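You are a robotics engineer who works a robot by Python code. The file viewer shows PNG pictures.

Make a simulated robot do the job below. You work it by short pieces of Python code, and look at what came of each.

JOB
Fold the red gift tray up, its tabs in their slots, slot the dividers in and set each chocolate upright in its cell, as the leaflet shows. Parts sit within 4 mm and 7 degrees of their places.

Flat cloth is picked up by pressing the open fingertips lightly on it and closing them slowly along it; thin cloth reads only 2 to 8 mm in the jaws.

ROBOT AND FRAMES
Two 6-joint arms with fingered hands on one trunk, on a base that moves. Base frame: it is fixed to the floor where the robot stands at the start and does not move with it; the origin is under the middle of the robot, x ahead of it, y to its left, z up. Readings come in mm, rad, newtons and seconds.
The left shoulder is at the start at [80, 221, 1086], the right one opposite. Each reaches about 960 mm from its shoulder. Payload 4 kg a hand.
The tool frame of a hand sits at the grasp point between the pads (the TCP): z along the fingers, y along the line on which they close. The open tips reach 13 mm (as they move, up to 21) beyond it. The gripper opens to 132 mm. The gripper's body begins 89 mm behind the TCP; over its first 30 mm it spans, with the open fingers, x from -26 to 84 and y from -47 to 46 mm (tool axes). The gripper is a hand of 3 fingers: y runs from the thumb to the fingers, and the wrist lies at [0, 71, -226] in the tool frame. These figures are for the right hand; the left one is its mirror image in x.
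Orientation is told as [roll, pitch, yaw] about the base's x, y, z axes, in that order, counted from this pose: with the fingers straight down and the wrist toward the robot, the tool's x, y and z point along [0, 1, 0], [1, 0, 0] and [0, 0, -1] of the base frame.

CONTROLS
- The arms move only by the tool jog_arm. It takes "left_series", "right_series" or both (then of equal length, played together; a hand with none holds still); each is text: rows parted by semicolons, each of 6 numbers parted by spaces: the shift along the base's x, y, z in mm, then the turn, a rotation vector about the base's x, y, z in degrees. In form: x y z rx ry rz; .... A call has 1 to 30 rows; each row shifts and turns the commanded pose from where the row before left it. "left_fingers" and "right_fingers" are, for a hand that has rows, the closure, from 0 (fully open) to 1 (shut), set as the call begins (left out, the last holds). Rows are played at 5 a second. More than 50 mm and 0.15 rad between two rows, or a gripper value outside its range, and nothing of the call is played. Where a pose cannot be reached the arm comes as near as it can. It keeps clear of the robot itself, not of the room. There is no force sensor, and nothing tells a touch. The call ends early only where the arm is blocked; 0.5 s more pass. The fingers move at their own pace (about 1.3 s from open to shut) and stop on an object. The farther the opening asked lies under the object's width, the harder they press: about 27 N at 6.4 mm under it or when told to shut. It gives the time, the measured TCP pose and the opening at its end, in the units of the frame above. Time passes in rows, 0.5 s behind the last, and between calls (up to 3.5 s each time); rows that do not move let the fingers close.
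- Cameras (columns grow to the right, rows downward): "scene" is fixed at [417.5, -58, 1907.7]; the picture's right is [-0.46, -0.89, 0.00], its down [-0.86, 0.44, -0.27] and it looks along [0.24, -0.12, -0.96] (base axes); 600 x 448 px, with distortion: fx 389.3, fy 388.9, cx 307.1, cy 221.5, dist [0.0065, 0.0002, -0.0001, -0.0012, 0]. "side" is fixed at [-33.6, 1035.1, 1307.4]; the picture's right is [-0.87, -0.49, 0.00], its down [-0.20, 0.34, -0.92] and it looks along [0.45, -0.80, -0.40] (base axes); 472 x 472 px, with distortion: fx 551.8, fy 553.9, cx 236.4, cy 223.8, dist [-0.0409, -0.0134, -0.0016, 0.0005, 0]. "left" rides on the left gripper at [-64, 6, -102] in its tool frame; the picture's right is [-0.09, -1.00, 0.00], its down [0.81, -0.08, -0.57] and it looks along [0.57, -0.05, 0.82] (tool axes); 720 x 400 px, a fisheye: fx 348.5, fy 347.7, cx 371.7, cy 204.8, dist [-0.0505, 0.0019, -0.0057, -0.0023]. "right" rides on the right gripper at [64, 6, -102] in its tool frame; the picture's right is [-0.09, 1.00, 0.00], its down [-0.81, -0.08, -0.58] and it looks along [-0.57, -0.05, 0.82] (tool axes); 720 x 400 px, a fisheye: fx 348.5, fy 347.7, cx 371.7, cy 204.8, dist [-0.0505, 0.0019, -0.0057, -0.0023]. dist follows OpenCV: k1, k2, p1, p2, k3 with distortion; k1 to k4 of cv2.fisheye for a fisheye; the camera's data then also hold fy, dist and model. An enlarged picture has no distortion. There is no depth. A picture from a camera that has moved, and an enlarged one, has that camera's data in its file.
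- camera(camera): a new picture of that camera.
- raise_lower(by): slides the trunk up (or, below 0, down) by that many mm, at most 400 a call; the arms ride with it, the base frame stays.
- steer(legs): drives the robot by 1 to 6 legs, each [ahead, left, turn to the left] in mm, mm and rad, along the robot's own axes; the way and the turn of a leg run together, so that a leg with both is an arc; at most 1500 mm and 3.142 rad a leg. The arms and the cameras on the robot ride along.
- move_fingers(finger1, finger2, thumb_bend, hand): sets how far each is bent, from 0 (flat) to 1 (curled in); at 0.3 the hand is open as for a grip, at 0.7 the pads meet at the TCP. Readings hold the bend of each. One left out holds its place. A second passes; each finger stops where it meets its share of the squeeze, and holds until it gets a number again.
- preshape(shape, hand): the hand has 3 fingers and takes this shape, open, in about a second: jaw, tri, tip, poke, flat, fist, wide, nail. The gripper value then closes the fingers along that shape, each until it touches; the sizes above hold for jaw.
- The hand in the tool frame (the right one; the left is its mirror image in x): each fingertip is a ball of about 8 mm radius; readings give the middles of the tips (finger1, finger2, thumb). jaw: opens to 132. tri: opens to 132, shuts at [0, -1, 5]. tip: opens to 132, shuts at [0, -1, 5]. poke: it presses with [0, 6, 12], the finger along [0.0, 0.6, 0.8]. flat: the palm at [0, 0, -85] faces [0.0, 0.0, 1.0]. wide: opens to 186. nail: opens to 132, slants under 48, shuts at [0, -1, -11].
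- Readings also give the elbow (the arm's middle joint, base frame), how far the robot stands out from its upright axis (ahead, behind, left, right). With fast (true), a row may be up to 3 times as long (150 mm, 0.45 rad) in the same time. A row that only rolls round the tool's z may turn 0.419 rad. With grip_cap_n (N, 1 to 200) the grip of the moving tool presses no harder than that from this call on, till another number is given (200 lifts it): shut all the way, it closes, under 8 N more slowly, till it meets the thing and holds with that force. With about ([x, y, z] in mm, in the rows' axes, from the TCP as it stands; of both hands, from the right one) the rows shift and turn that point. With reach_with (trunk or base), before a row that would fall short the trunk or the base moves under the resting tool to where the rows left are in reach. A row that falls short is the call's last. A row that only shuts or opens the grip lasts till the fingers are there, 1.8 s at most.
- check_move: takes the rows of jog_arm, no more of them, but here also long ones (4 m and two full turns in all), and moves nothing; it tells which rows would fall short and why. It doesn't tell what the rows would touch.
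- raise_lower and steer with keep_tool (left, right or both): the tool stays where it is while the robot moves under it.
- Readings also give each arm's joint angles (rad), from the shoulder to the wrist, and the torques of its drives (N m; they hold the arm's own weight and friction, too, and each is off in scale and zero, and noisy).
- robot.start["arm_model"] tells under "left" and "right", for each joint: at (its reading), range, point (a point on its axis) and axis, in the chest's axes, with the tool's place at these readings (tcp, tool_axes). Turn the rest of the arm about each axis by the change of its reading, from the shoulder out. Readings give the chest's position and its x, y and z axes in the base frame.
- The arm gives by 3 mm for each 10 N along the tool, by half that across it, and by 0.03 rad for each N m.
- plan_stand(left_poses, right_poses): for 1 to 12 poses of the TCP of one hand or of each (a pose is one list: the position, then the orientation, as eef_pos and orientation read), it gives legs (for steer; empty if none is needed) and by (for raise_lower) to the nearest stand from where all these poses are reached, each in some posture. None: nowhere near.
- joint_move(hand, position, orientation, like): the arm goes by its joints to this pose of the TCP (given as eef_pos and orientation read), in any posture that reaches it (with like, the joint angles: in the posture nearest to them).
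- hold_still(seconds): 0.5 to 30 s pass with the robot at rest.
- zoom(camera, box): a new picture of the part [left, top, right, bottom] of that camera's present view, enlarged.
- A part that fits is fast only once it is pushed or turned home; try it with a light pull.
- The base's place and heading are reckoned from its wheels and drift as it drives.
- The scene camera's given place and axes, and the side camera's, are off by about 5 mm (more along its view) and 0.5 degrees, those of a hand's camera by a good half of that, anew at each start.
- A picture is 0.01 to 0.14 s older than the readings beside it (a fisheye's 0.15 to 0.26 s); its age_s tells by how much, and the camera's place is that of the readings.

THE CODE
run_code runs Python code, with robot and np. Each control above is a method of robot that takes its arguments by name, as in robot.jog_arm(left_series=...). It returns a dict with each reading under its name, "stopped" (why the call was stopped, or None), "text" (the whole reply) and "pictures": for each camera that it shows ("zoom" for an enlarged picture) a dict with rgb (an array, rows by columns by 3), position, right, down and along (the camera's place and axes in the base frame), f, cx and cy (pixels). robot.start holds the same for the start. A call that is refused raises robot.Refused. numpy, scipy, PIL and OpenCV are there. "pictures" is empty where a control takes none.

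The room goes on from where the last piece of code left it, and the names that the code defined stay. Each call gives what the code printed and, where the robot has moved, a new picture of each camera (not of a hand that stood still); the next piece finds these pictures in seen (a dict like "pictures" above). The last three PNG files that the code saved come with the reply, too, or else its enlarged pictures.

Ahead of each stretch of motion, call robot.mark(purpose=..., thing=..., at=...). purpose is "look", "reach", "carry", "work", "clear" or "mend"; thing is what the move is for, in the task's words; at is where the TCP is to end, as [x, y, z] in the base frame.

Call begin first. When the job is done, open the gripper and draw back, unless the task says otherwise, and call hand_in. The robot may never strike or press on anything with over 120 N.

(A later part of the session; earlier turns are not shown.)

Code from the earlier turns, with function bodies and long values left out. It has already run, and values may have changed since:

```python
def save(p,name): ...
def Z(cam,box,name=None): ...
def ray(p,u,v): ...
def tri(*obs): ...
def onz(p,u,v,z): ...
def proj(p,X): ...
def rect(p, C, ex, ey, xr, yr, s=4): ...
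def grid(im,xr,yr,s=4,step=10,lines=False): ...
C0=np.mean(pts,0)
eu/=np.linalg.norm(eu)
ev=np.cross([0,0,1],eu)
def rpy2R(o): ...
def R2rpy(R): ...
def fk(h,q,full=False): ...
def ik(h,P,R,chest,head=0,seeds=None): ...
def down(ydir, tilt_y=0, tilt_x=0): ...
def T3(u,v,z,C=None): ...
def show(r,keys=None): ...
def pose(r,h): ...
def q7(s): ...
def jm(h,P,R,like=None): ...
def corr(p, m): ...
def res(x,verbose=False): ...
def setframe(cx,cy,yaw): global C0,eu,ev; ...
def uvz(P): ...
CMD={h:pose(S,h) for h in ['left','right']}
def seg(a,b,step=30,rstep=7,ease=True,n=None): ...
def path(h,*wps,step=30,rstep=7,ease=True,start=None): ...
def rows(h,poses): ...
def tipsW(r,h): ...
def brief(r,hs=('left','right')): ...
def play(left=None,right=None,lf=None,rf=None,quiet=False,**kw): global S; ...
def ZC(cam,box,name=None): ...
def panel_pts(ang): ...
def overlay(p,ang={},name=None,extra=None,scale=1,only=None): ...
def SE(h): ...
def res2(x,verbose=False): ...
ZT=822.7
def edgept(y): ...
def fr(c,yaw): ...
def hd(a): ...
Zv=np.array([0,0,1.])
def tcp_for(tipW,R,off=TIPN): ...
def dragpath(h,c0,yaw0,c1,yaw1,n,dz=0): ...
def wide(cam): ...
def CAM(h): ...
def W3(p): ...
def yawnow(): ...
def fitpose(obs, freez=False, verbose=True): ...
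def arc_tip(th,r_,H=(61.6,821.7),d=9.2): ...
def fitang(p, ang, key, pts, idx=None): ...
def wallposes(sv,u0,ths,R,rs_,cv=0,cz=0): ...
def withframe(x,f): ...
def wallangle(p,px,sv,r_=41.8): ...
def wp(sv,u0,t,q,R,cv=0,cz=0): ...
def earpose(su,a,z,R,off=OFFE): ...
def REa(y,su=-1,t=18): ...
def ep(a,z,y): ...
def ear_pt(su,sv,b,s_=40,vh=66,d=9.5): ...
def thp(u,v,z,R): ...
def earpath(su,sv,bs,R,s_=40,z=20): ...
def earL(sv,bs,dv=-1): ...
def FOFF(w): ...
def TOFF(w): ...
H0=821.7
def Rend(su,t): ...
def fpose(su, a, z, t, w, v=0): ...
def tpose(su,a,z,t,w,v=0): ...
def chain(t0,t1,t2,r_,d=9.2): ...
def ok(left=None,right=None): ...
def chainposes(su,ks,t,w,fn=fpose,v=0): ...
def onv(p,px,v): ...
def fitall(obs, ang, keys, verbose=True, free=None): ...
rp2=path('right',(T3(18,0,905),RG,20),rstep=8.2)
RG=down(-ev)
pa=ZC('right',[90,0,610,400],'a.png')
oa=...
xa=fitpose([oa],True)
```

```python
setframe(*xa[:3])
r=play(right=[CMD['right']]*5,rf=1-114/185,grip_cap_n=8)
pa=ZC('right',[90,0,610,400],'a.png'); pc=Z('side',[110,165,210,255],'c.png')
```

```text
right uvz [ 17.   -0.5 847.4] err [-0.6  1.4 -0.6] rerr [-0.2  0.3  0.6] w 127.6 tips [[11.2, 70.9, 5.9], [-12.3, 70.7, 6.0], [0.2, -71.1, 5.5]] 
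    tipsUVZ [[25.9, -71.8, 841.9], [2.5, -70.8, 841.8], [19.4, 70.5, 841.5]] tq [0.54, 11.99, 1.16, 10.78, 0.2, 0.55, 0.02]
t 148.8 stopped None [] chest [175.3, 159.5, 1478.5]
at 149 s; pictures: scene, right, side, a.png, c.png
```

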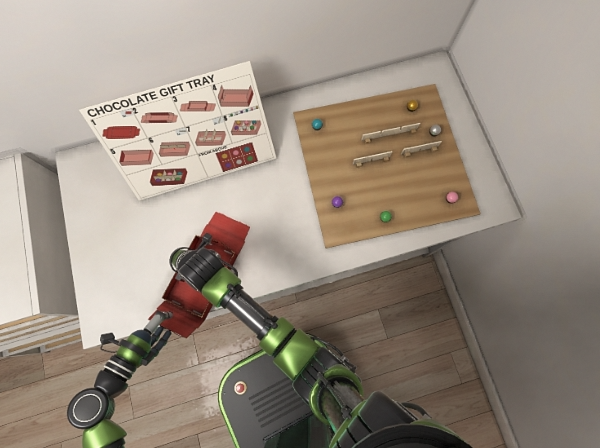

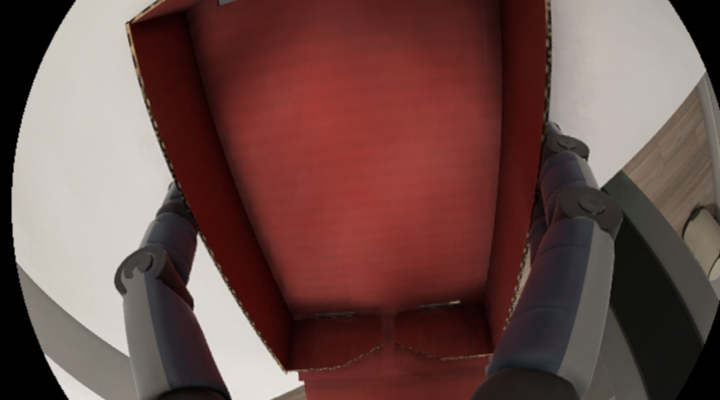

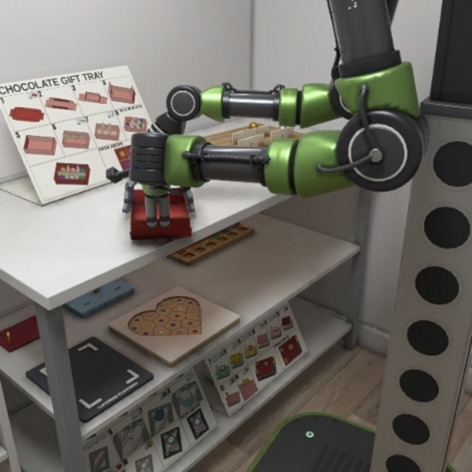

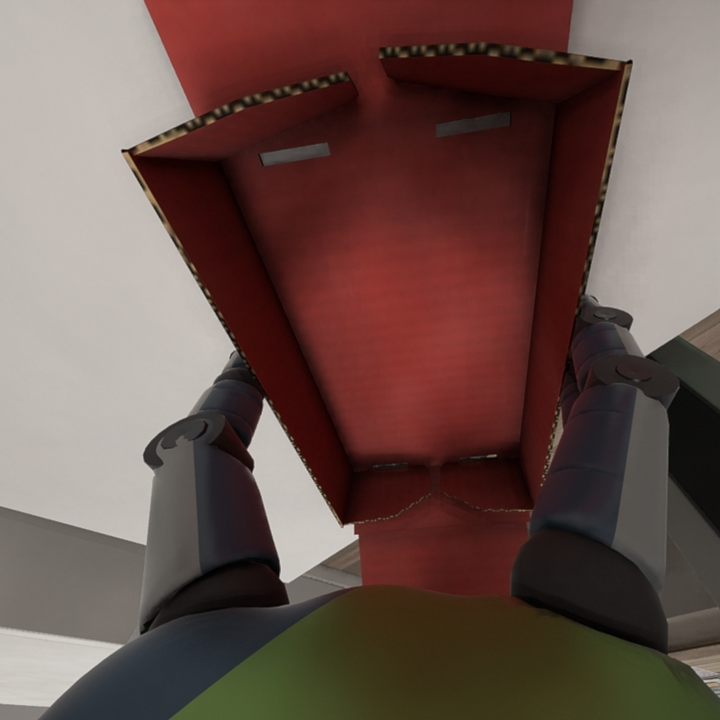

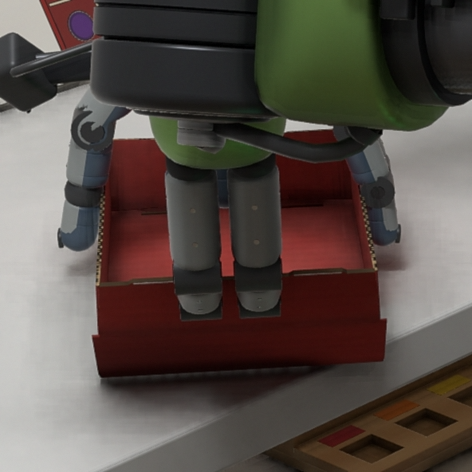

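```python
print(fitall([(pa,[('F',2,124,151),('F',3,343,524),('N',2,629,61)])],{'F':90,'N':90},['F','N']))
P,R=CMD['right']
rp=path('right',(P+45*eu,R,10))
robot.mark(purpose='carry',thing='red gift tray',at=rp[-1][0].round().tolist())
c=C0+45*eu; setframe(c[0],c[1],yawnow())
lp=[CMD['left']]*(len(rp)-1)+[tpose(-1,a,z,t,34,1.5) for a,z,t in [(165,90,33),(168,78,34),(166,64,35),(162,57,35)]]
ok(left=lp,right=rp)
r=play(left=lp,right=rp)
pa=ZC('right',[90,0,610,400],'a.png'); pb=ZC('left',[250,20,650,380],'b.png')
```

```text
{'F': 93.2, 'N': 93.8} res [-0. -0.  1.  6. -0. -0.]
{'F': np.float64(93.21280482535605), 'N': np.float64(93.8482490871409)}
left uvz [-187.5    0.8  868.2] err [-2.1 -0.7  0.6] rerr [ 0.2  0.2 -0.4] w 35.3 tips [[-11.8, 25.8, 4.5], [12.4, 25.4, 5.1], [0.0, -26.8, 4.0]] 
    tipsUVZ [[-206.0, 12.8, 849.8], [-205.5, -11.4, 849.6], [-163.1, 0.7, 880.2]] tq [-0.66, 1.25, -0.35, 7.3, 0.58, -0.03, -0.16]
right uvz [ 17.6  -1.  848.1] err [0.1 0.9 0.1] rerr [-0.2  0.3  0.5] w 128.0 tips [[11.2, 70.9, 5.9], [-12.2, 72.0, 6.2], [0.2, -71.1, 5.5]] 
    tipsUVZ [[26.4, -72.3, 842.6], [3.0, -72.6, 842.3], [20.2, 70.0, 842.2]] tq [0.55, 14.26, 1.03, 11.79, 0.01, 0.64, 0.0]
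t 151.0 stopped None [] chest [175.5, 159.5, 1478.5]
at 151 s; pictures: scene, right, left, side, a.png, b.png
```

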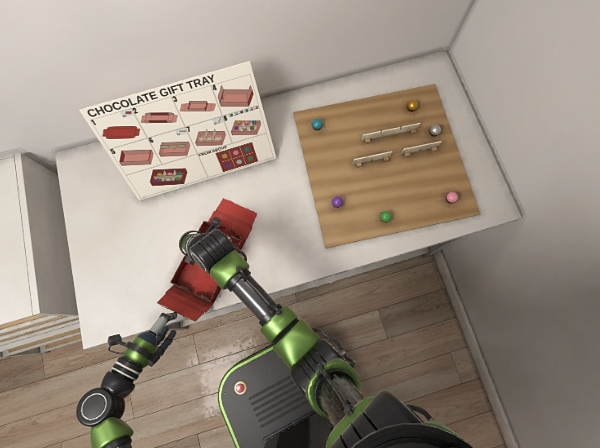

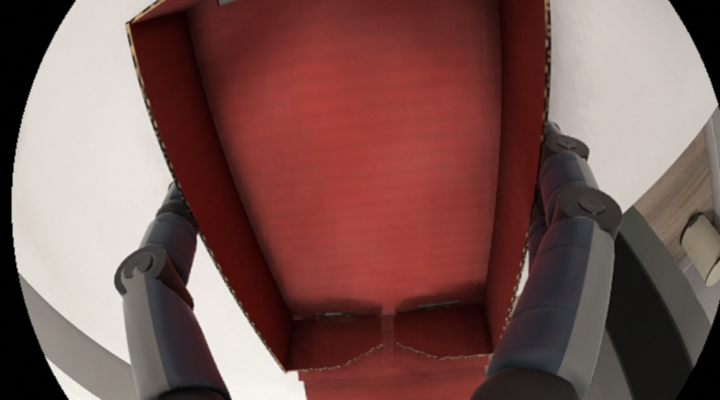

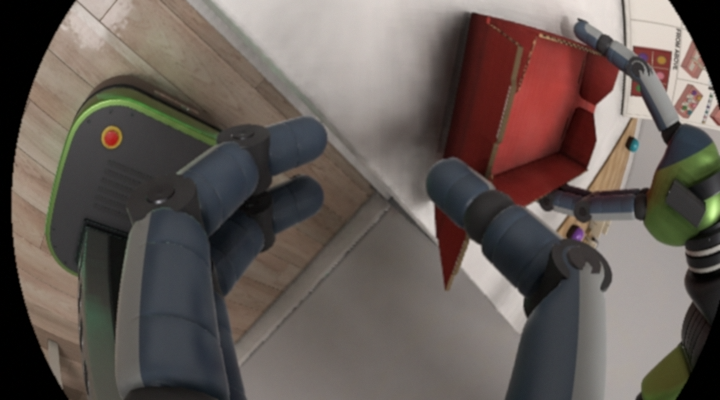

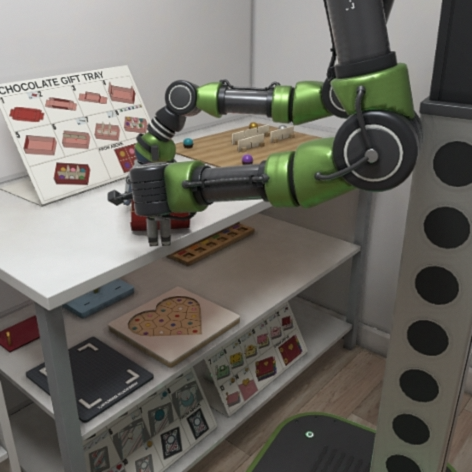

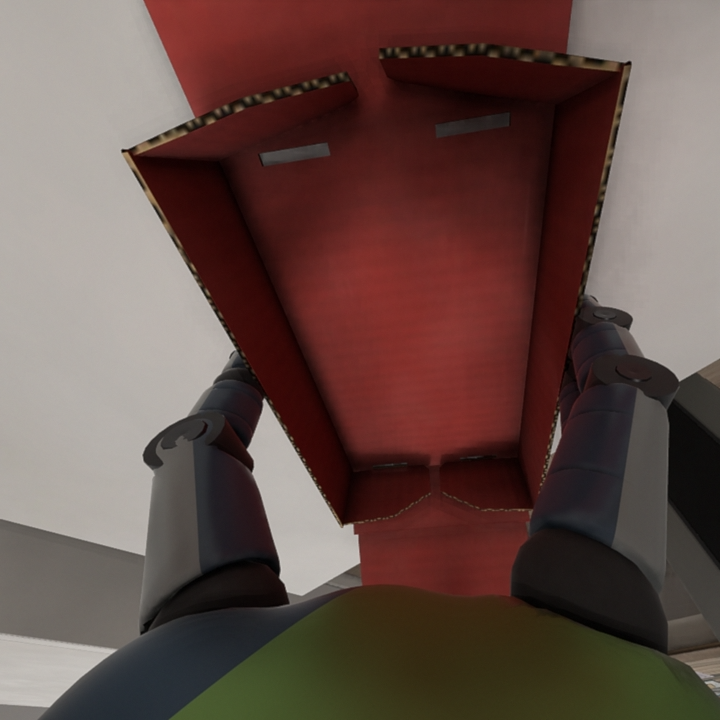

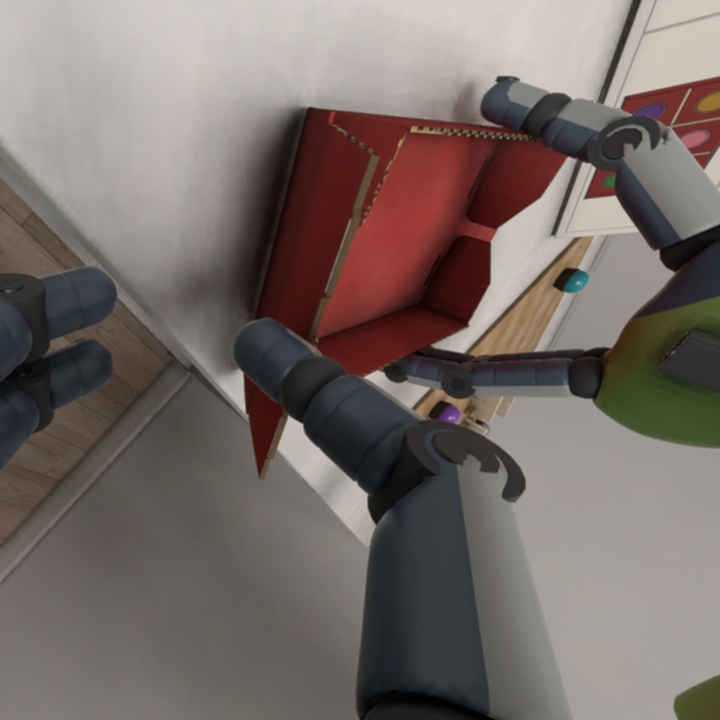

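```python
AN={'F':93,'N':93,'eFL':80,'eNL':80,'eFR':79,'eNR':77,'L':(51.6,2,2)}
overlay(pb,AN,'a.png',scale=1.3);
```

```text
at 151 s; pictures: a.png
```

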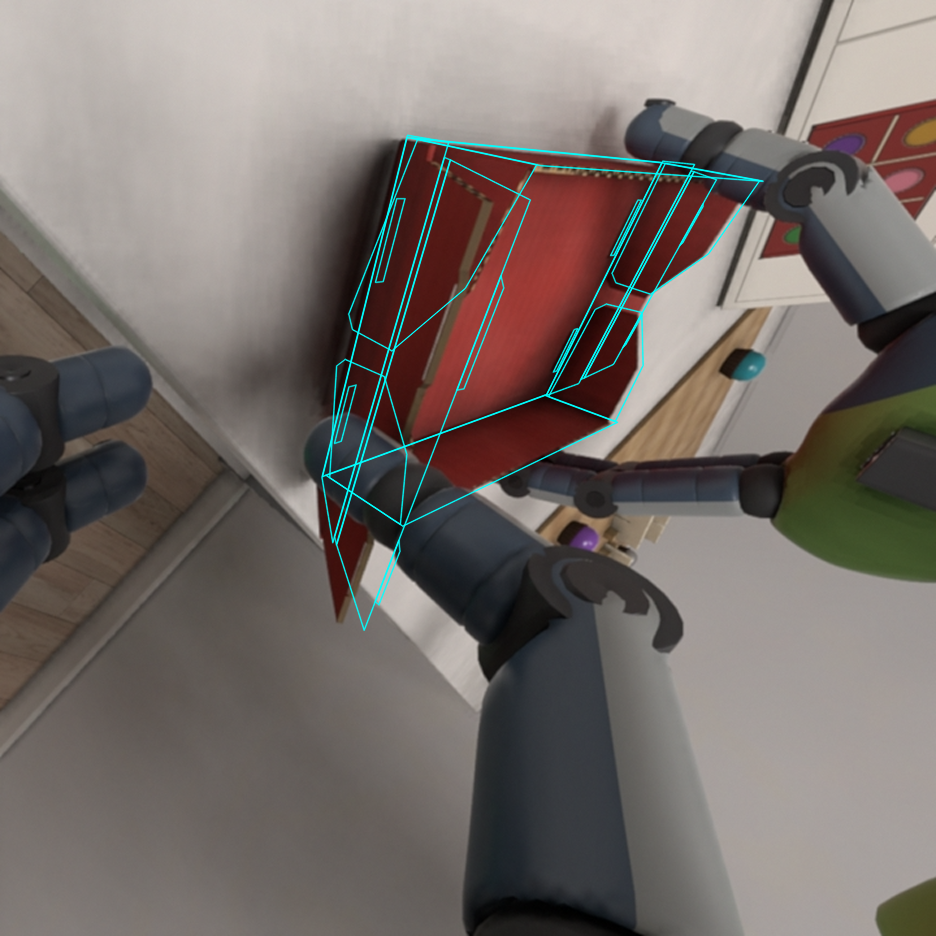

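```python
ks=[(54,3,3,30),(63,4,4,30),(73,6,6,29),(83,8,8,29),(90.5,12,12,28),(90.5,19,19,28),(90.5,27,27,27),(90.5,35,35,26)]
print([chain(*k_).round().tolist() for k_ in ks])
lp=chainposes(-1,ks,35,35,fn=tpose,v=1.0)
lp=[(P+1.2*eu-0.8*Zv,R) for P,R in lp]
ok(left=lp)
robot.mark(purpose='work',thing='red gift tray: left end flap',at=lp[-1][0].round().tolist())
r=play(left=lp); brief(r,['right'])
pa=ZC('right',[200,230,540,400],'a.png'); pb=ZC('left',[200,0,600,380],'b.png'); pc=Z('side',[115,165,215,255],'c.png')
```

```text
[[147.0, 60.0], [136.0, 67.0], [121.0, 73.0], [106.0, 77.0], [92.0, 76.0], [84.0, 74.0], [77.0, 70.0], [72.0, 63.0]]
left uvz [-95.2  -1.  875. ] err [-0.7 -2.   2. ] rerr [ 0.1  0.2 -0.3] w 34.7 tips [[-11.8, 25.8, 4.5], [12.4, 25.4, 5.1], [-0.1, -27.9, 3.4]] 
    tipsUVZ [[-113.8, 10.9, 856.6], [-113.2, -13.3, 856.4], [-70.4, -0.9, 888.1]] tq [-0.54, 6.02, -0.22, 7.16, 0.41, 0.13, -0.13]
t 153.1 stopped None [] chest [175.9, 159.2, 1478.5]
right uvz [ 18.   -1.1 848. ] err [0.5 0.8 0. ] rerr [-0.3  0.4  0.5] w 128.1 tips [[12.2, 70.9, 5.4], [-12.2, 72.0, 6.2], [0.2, -71.1, 5.5]] 
    tipsUVZ [[27.9, -72.4, 843.2], [3.4, -72.7, 842.4], [20.6, 69.9, 841.9]] tq [0.03, 13.6, 1.01, 11.75, 0.64, 0.56, 0.22]
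t 153.1 stopped None [] chest [175.9, 159.2, 1478.5]
at 153 s; pictures: scene, left, side, a.png, b.png, c.png
```

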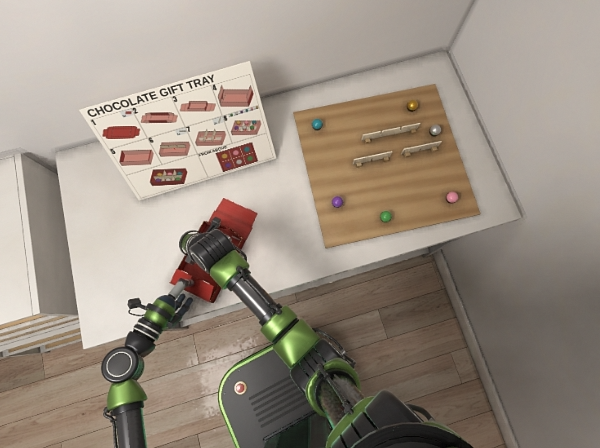

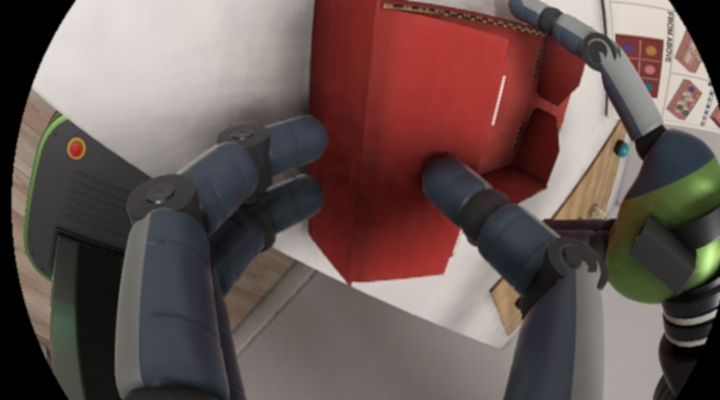

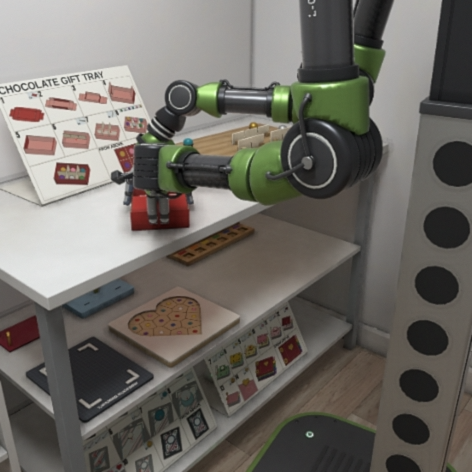

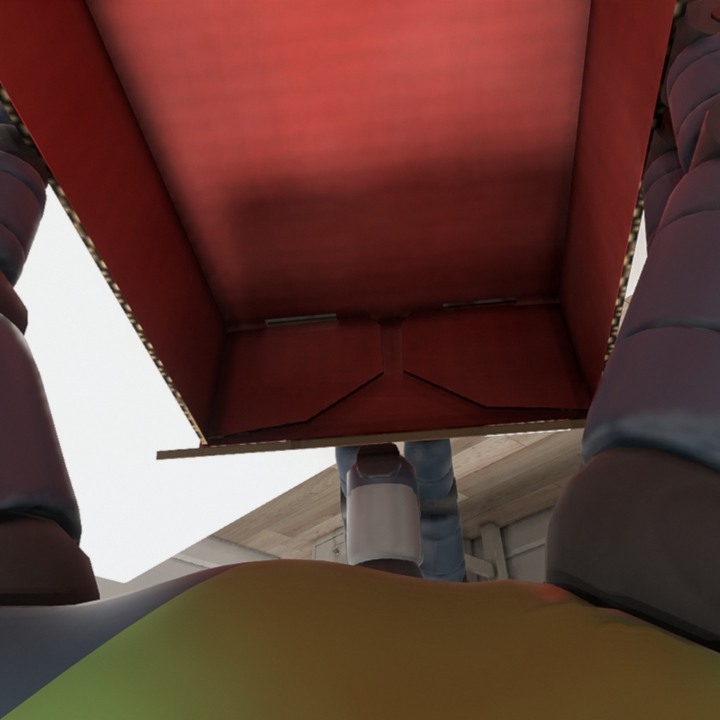

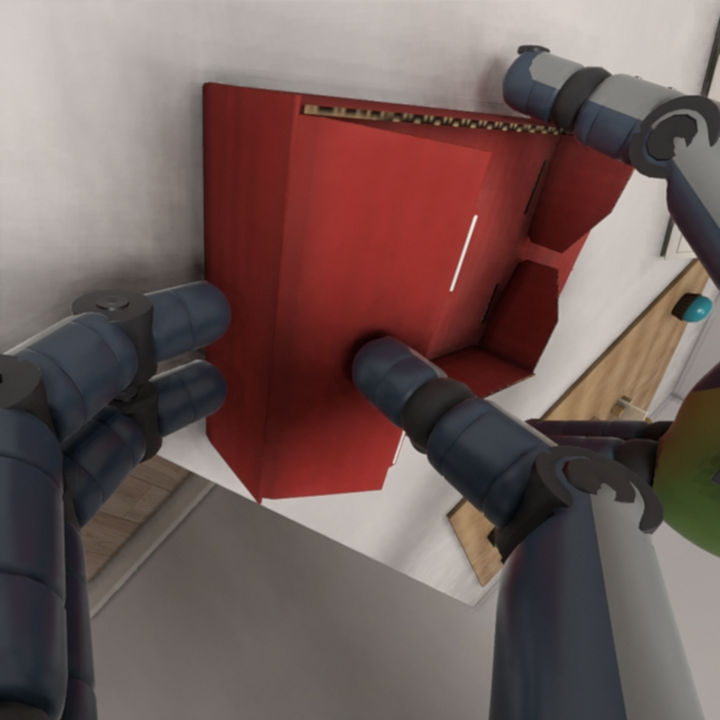

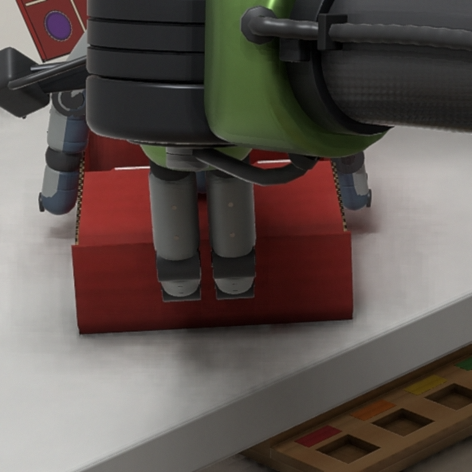

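```python
def backed(su,k,w,af=106.4):
    a,z=chain(*k); sep=w+16.5; t=np.degrees(np.arccos(min(1,(af-a)/sep))); return a,z,t
ks=[(90.5,41,41,26),(90.5,47,47,26),(90.5,53,53,25),(90.5,59,59,25),(90.5,63,63,25)]
L_=[backed(-1,k_,29) for k_ in ks]; print(np.array(L_))
ts=[33,30,27,26,26]
lp=[tpose(-1,a,z,t,29,2.0) for (a,z,_),t in zip(L_,ts)]
lp=[(P+0.6*eu-1.8*Zv,R) for P,R in lp]
ok(left=lp)
r=play(left=lp,lf=1-28.5/185); brief(r,['right'])
pa=ZC('right',[200,230,540,400],'a.png'); pb=ZC('left',[200,0,600,380],'b.png'); pc=Z('side',[115,165,215,255],'c.png')
```

```text
[[68.41 58.36 33.38]
 [66.   52.64 27.38]
 [65.75 46.86 26.69]
 [65.71 40.89 26.57]
 [66.34 36.98 28.32]]
left uvz [-87.5   0.4 850.7] err [ 0.8 -1.6  0. ] rerr [-0.3  0.1 -0.3] w 30.5 tips [[-12.2, 22.3, 6.1], [12.0, 21.7, 5.5], [-0.4, -30.2, 6.1]] 
    tipsUVZ [[-104.8, 12.6, 835.3], [-104.6, -11.6, 836.2], [-57.8, 0.6, 858.6]] tq [-0.02, 6.09, -0.52, 6.72, 0.11, 0.12, -0.03]
t 154.7 stopped None [] chest [175.9, 159.0, 1478.5]
right uvz [ 17.6  -1.3 848.2] err [0.1 0.6 0.2] rerr [-0.3  0.5  0.3] w 128.1 tips [[12.2, 70.9, 5.4], [-12.2, 72.0, 6.2], [0.2, -71.1, 5.5]] 
    tipsUVZ [[27.2, -72.6, 843.4], [2.8, -72.8, 842.7], [20.4, 69.7, 842.1]] tq [0.91, 16.41, 1.17, 12.34, 0.18, 0.95, 0.06]
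t 154.7 stopped None [] chest [175.9, 159.0, 1478.5]
at 155 s; pictures: scene, left, side, a.png, b.png, c.png
```

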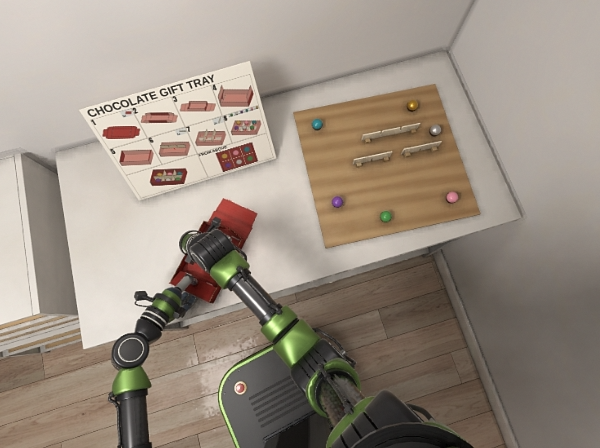

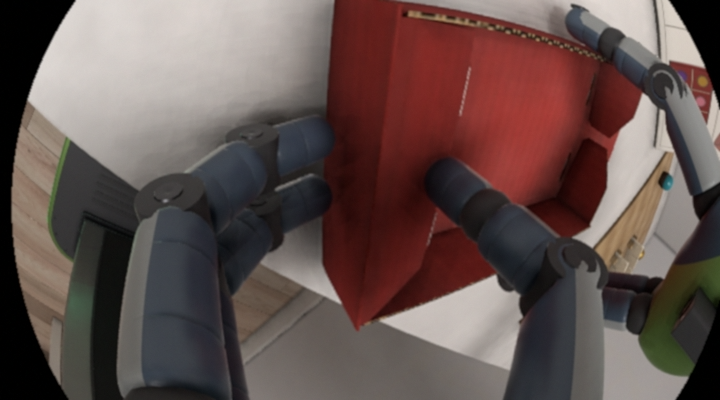

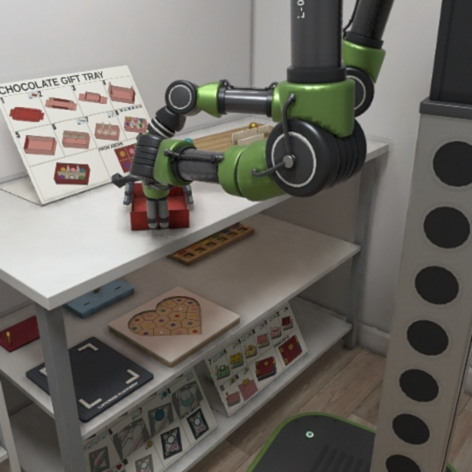

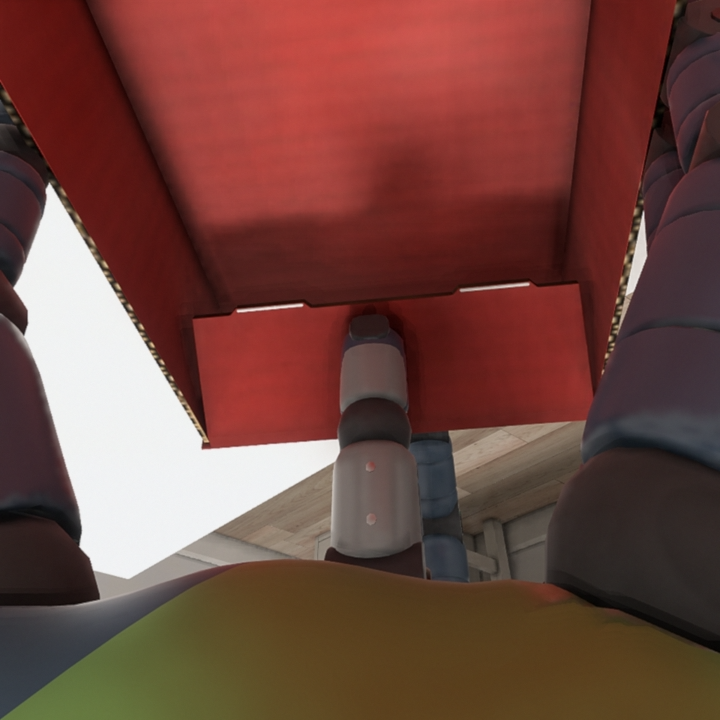

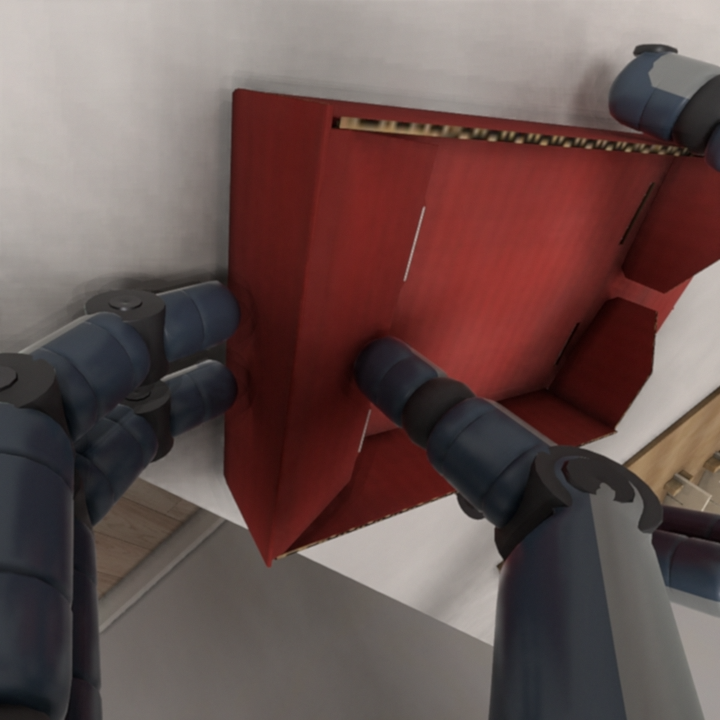

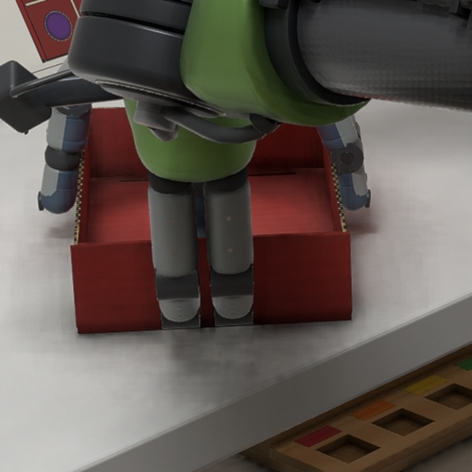

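```python
def fp2(su,a,z,t,yoff,v):
    R=Rend(su,t); return (tcp_for(T3(su*a,v,H0+z),R,np.array([0,yoff,5.5])),R)
lp=[fp2(-1,105.8,z,t,y,2.0) for z,t,y in [(14.5,23,20.5),(15,19,18.5),(15.5,15,17),(16,11,15.5),(16.5,8,15)]]
ok(left=lp)
r=play(left=lp,lf=1-13/185,grip_cap_n=14); brief(r,['right'])
pa=ZC('right',[200,230,540,400],'a.png'); pb=ZC('left',[200,0,600,380],'b.png')
```

```text
left uvz [-91.4   2.1 845.6] err [ 0.3  0.1 -0.1] rerr [ 0.   0.  -0.3] w 15.9 tips [[-12.3, 11.3, 3.9], [11.4, 11.4, 4.8], [-0.3, -15.8, 3.9]] 
    tipsUVZ [[-102.0, 14.4, 840.2], [-102.1, -9.3, 839.3], [-75.3, 2.3, 843.9]] tq [0.42, 10.28, -0.32, 7.75, 0.36, 0.41, -0.12]
t 157.0 stopped None [] chest [176.1, 159.2, 1478.5]
right uvz [ 17.7  -1.2 848.4] err [0.2 0.7 0.4] rerr [0.1 0.3 0.1] w 127.4 tips [[12.7, 70.0, 6.4], [-11.5, 71.0, 6.4], [0.0, -71.1, 3.8]] 
    tipsUVZ [[27.5, -71.7, 842.2], [3.3, -71.7, 842.3], [20.6, 69.8, 844.3]] tq [1.18, 14.13, 1.12, 11.32, 0.18, 0.83, -0.03]
t 157.0 stopped None [] chest [176.1, 159.2, 1478.5]
at 157 s; pictures: scene, left, side, a.png, b.png
```

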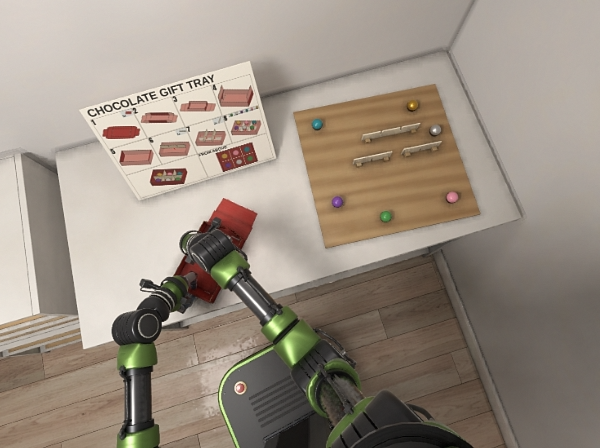

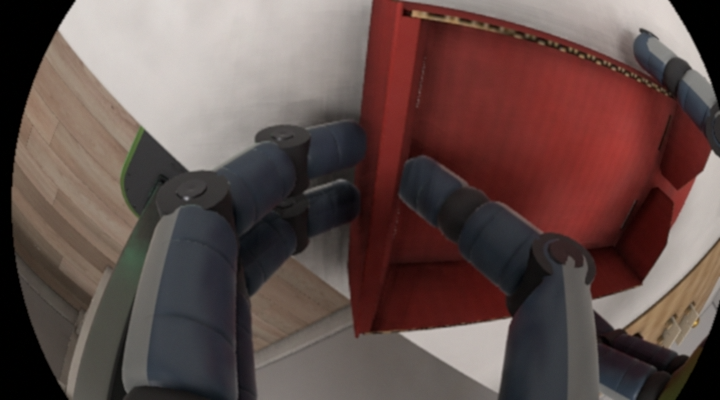

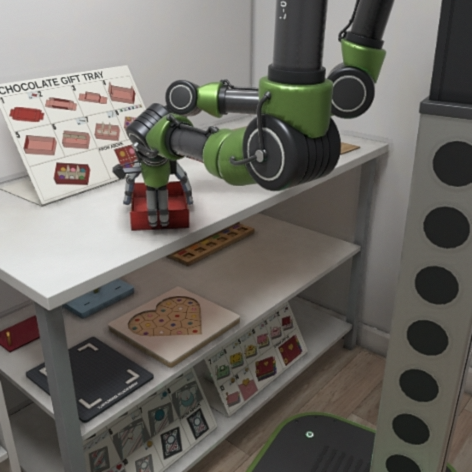

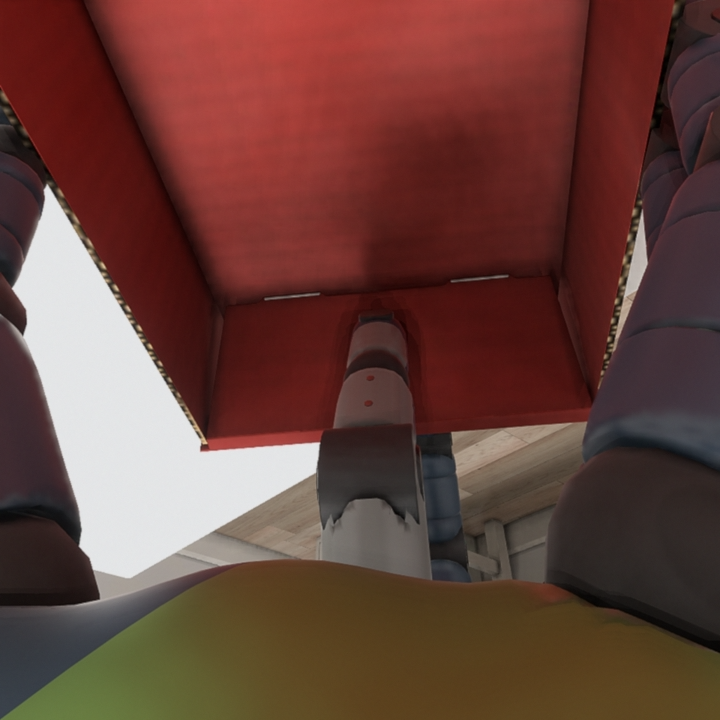

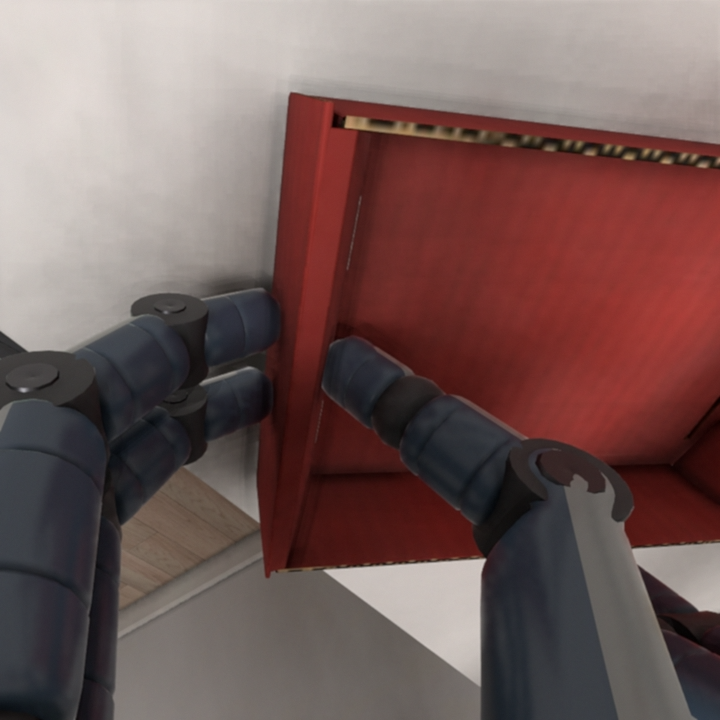

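```python
lp=[fp2(-1,103.5,z,t,y,2.0) for z,t,y in [(16.5,6,11.5),(16.5,4,11),(16.5,2,10.5),(16.5,2,10.5)]]
r=play(left=lp,lf=1.0,grip_cap_n=27); brief(r,['right'])
pa=ZC('right',[270,280,470,380],'a.png'); pb=ZC('left',[200,0,600,380],'b.png')
```

```text
left uvz [-90.9   2.1 845.2] err [2.3 0.1 1.1] rerr [-0.4  0.  -0.4] w 13.3 tips [[-12.2, 10.1, 4.1], [11.6, 10.0, 3.5], [-0.2, -14.9, 1.9]] 
    tipsUVZ [[-100.7, 14.4, 840.6], [-100.8, -9.4, 841.4], [-75.9, 2.2, 843.9]] tq [1.45, 8.69, -0.27, 5.3, -0.12, -0.41, -0.08]
t 158.5 stopped None [] chest [176.1, 158.9, 1478.5]
right uvz [ 17.7  -1.5 847.9] err [ 0.2  0.4 -0.1] rerr [-0.   0.5  0.1] w 127.4 tips [[12.7, 70.0, 6.4], [-12.9, 70.2, 5.6], [0.0, -71.1, 3.8]] 
    tipsUVZ [[27.6, -72.0, 841.9], [2.1, -71.2, 842.9], [20.5, 69.5, 843.6]] tq [1.15, 15.12, 0.91, 12.09, -0.08, 0.75, -0.01]
t 158.5 stopped None [] chest [176.1, 158.9, 1478.5]
at 158 s; pictures: scene, left, side, a.png, b.png
```

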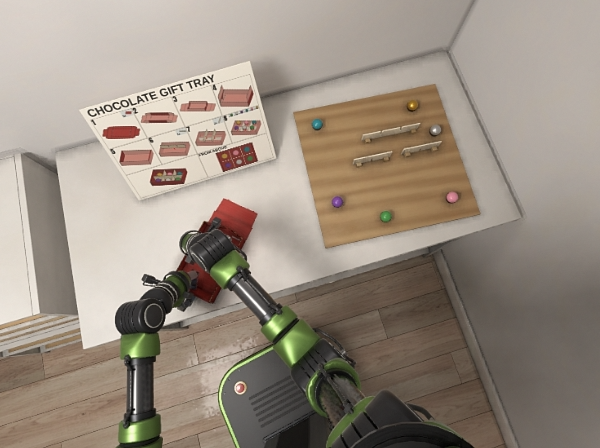

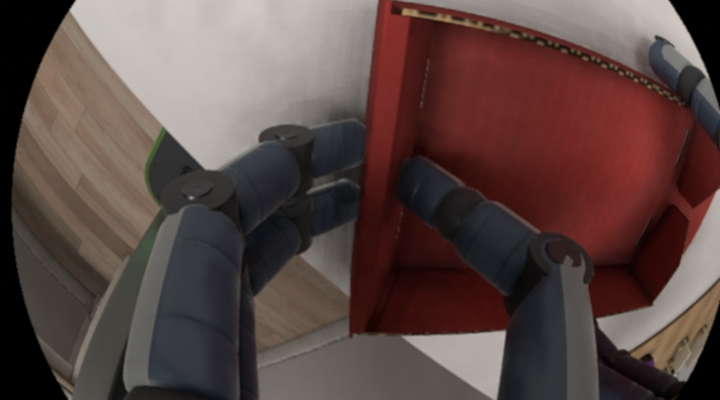

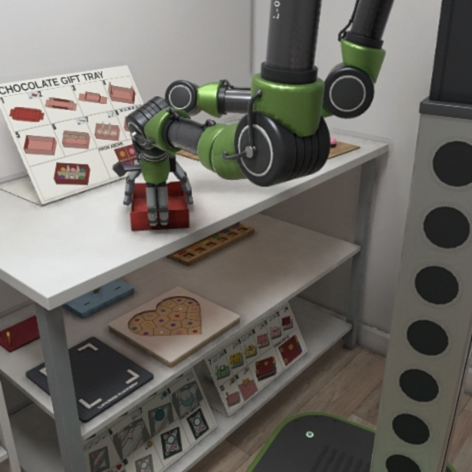

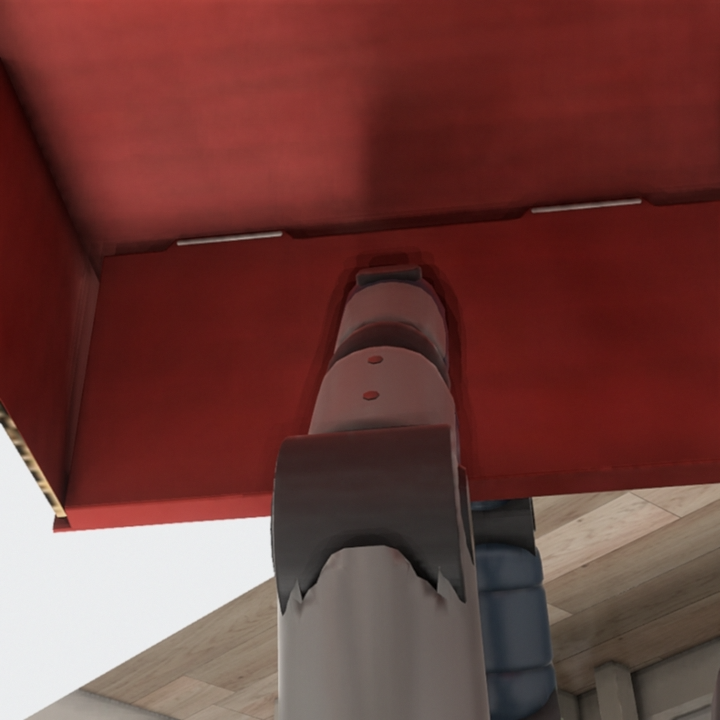

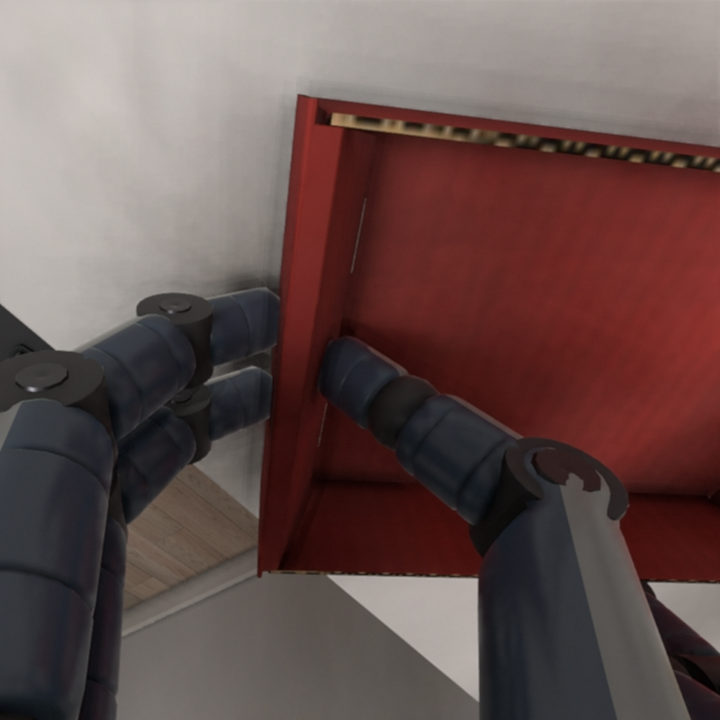

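```python
pw=ZC('right',[90,0,610,400],'b.png')
for q in [(179,243),(282,234),(533,210),(641,201)]: print('tab',uvz(onz(pa,*q,ZT+1)))
print('flap corner',onv(pa,(104,256),56.1),'top',onv(pa,(66,508),59),onv(pa,(70,529),59))
for q in [(366,198),(353,273)]: print('tab (left cam)',uvz(onz(pb,*q,ZT+1)))
print('left cam: wall top outer corner',uvz(onz(pb,299,96,H0+42.4)),uvz(onz(pb,318,98,H0+43)),'strip',uvz(onz(pb,312,123,H0+43.4)),uvz(onz(pb,343,128,H0+42.4)),'F wall end',uvz(onz(pb,331,120,H0+41.7)))
overlay(pa,{'F':93,'N':93,'eFL':90,'eNL':90,'L':(90.5,90,75)},'a.png');
pl=ZC('left',[345,0,455,70],'c.png')
```

```text
tab [-75.74  41.85 823.7 ]
tab [-76.    22.65 823.7 ]
tab [-76.06 -23.22 823.7 ]
tab [-76.45 -42.5  823.7 ]
flap corner [-76.45   2.74] top [-90.57  41.4 ] [-94.04  43.09]
tab (left cam) [-75.29  41.   823.7 ]
tab (left cam) [-75.09  21.28 823.7 ]
left cam: wall top outer corner [-97.35  61.52 864.1 ] [-94.51  61.55 864.7 ] strip [-95.05  58.32 865.1 ] [-90.01  58.04 864.1 ] F wall end [-91.96  58.89 863.4 ]
at 158 s; pictures: b.png, a.png, c.png
```

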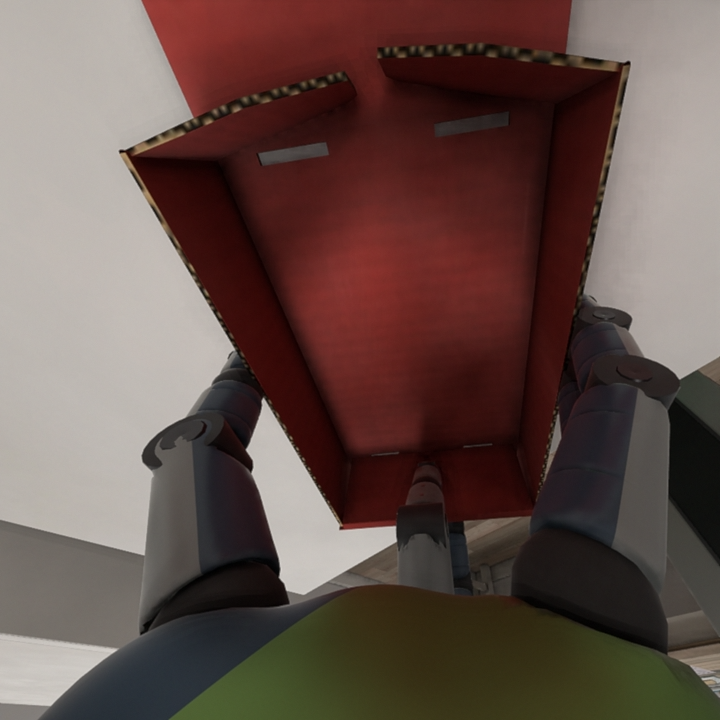

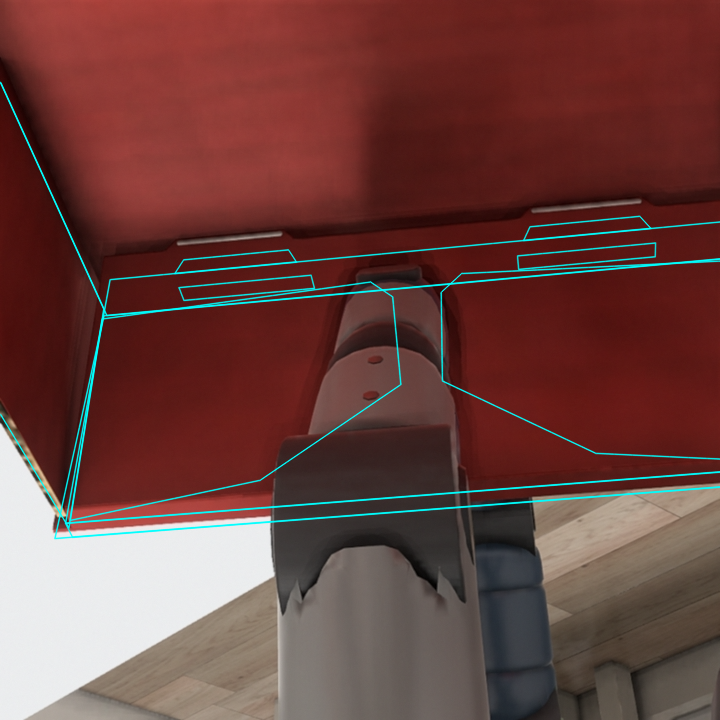

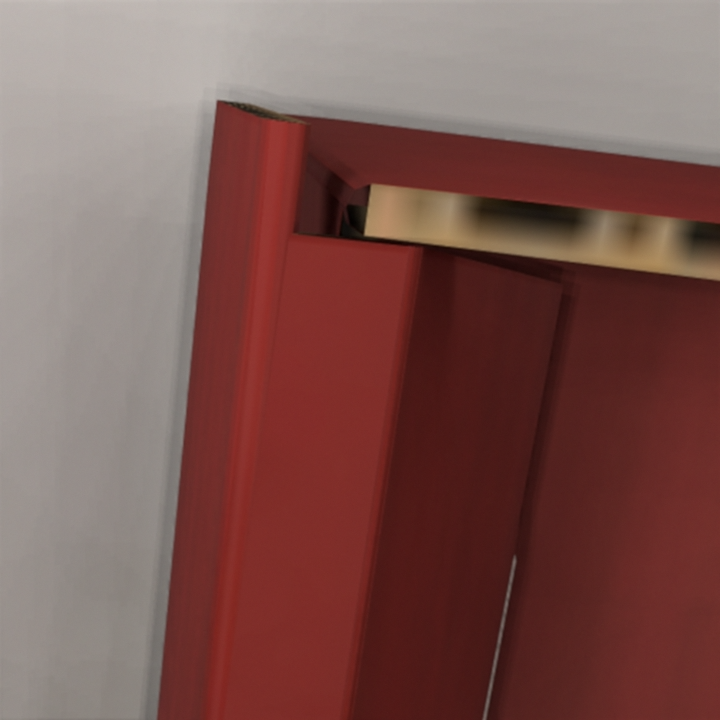

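```python
def mid(su,a,z,t,v):
    R=Rend(su,t); return (tcp_for(T3(su*a,v,H0+z),R,np.array([0,0,4.3])),R)
print(uvz(CMD['left'][0]))
lp=[mid(-1,a,z,t,2.0) for a,z,t in [(92,17.5,1),(90.5,15,-2),(89.5,12,-4),(89,10,-5),(89,10,-5)]]
r=play(left=lp,lf=1.0,grip_cap_n=7)
pa=ZC('right',[270,280,470,380],'a.png')
lp=[mid(-1,a,z,t,2.0) for a,z,t in [(89.5,11.5,-2),(90.5,12.5,2),(91.5,13,6),(92.5,13.5,10),(93,13.5,12),(93,13.5,12)]]
r=play(left=lp,lf=1.0,grip_cap_n=27); brief(r,['right'])
pa=ZC('right',[270,280,470,380],'b.png'); pb=ZC('left',[200,0,600,380],'c.png')
```

```text
[-93.2    2.   844.06]
left uvz [-87.6   1.8 842.9] err [ 1.1 -0.2  6.9] rerr [-0.2  0.1 -0.2] w 16.3 tips [[-11.1, 14.1, 4.6], [12.1, 13.5, 4.9], [-0.3, -12.5, 0.5]] 
    tipsUVZ [[-102.0, 13.0, 839.5], [-101.5, -10.3, 839.2], [-75.2, 2.1, 841.3]] tq [0.41, 6.72, -0.28, 1.91, -0.23, 0.46, -0.33]
t 160.1 stopped None [] chest [174.5, 157.7, 1480.0]
left uvz [-92.8   1.7 842. ] err [ 1.1 -0.3  2.6] rerr [0.1 0.3 0. ] w 12.5 tips [[-11.8, 7.6, 3.2], [11.8, 7.3, 3.9], [0.2, -10.3, 1.1]] 
    tipsUVZ [[-99.6, 13.5, 837.3], [-99.1, -10.1, 836.7], [-82.4, 1.5, 843.0]] tq [0.83, 5.57, -0.41, 5.93, 0.02, 0.16, -0.08]
t 161.7 stopped None [] chest [176.5, 157.8, 1478.8]
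right uvz [ 17.5  -1.4 847.9] err [-0.   0.5 -0.1] rerr [0.  0.4 0.2] w 127.4 tips [[12.7, 70.0, 6.4], [-12.9, 70.2, 5.6], [0.0, -71.1, 3.8]] 
    tipsUVZ [[27.5, -71.9, 841.9], [1.9, -71.1, 842.8], [20.2, 69.6, 843.7]] tq [0.32, 15.01, 1.54, 11.16, 0.17, 0.69, 0.18]
t 161.7 stopped None [] chest [176.5, 157.8, 1478.8]
at 162 s; pictures: scene, left, side, a.png, b.png, c.png
```

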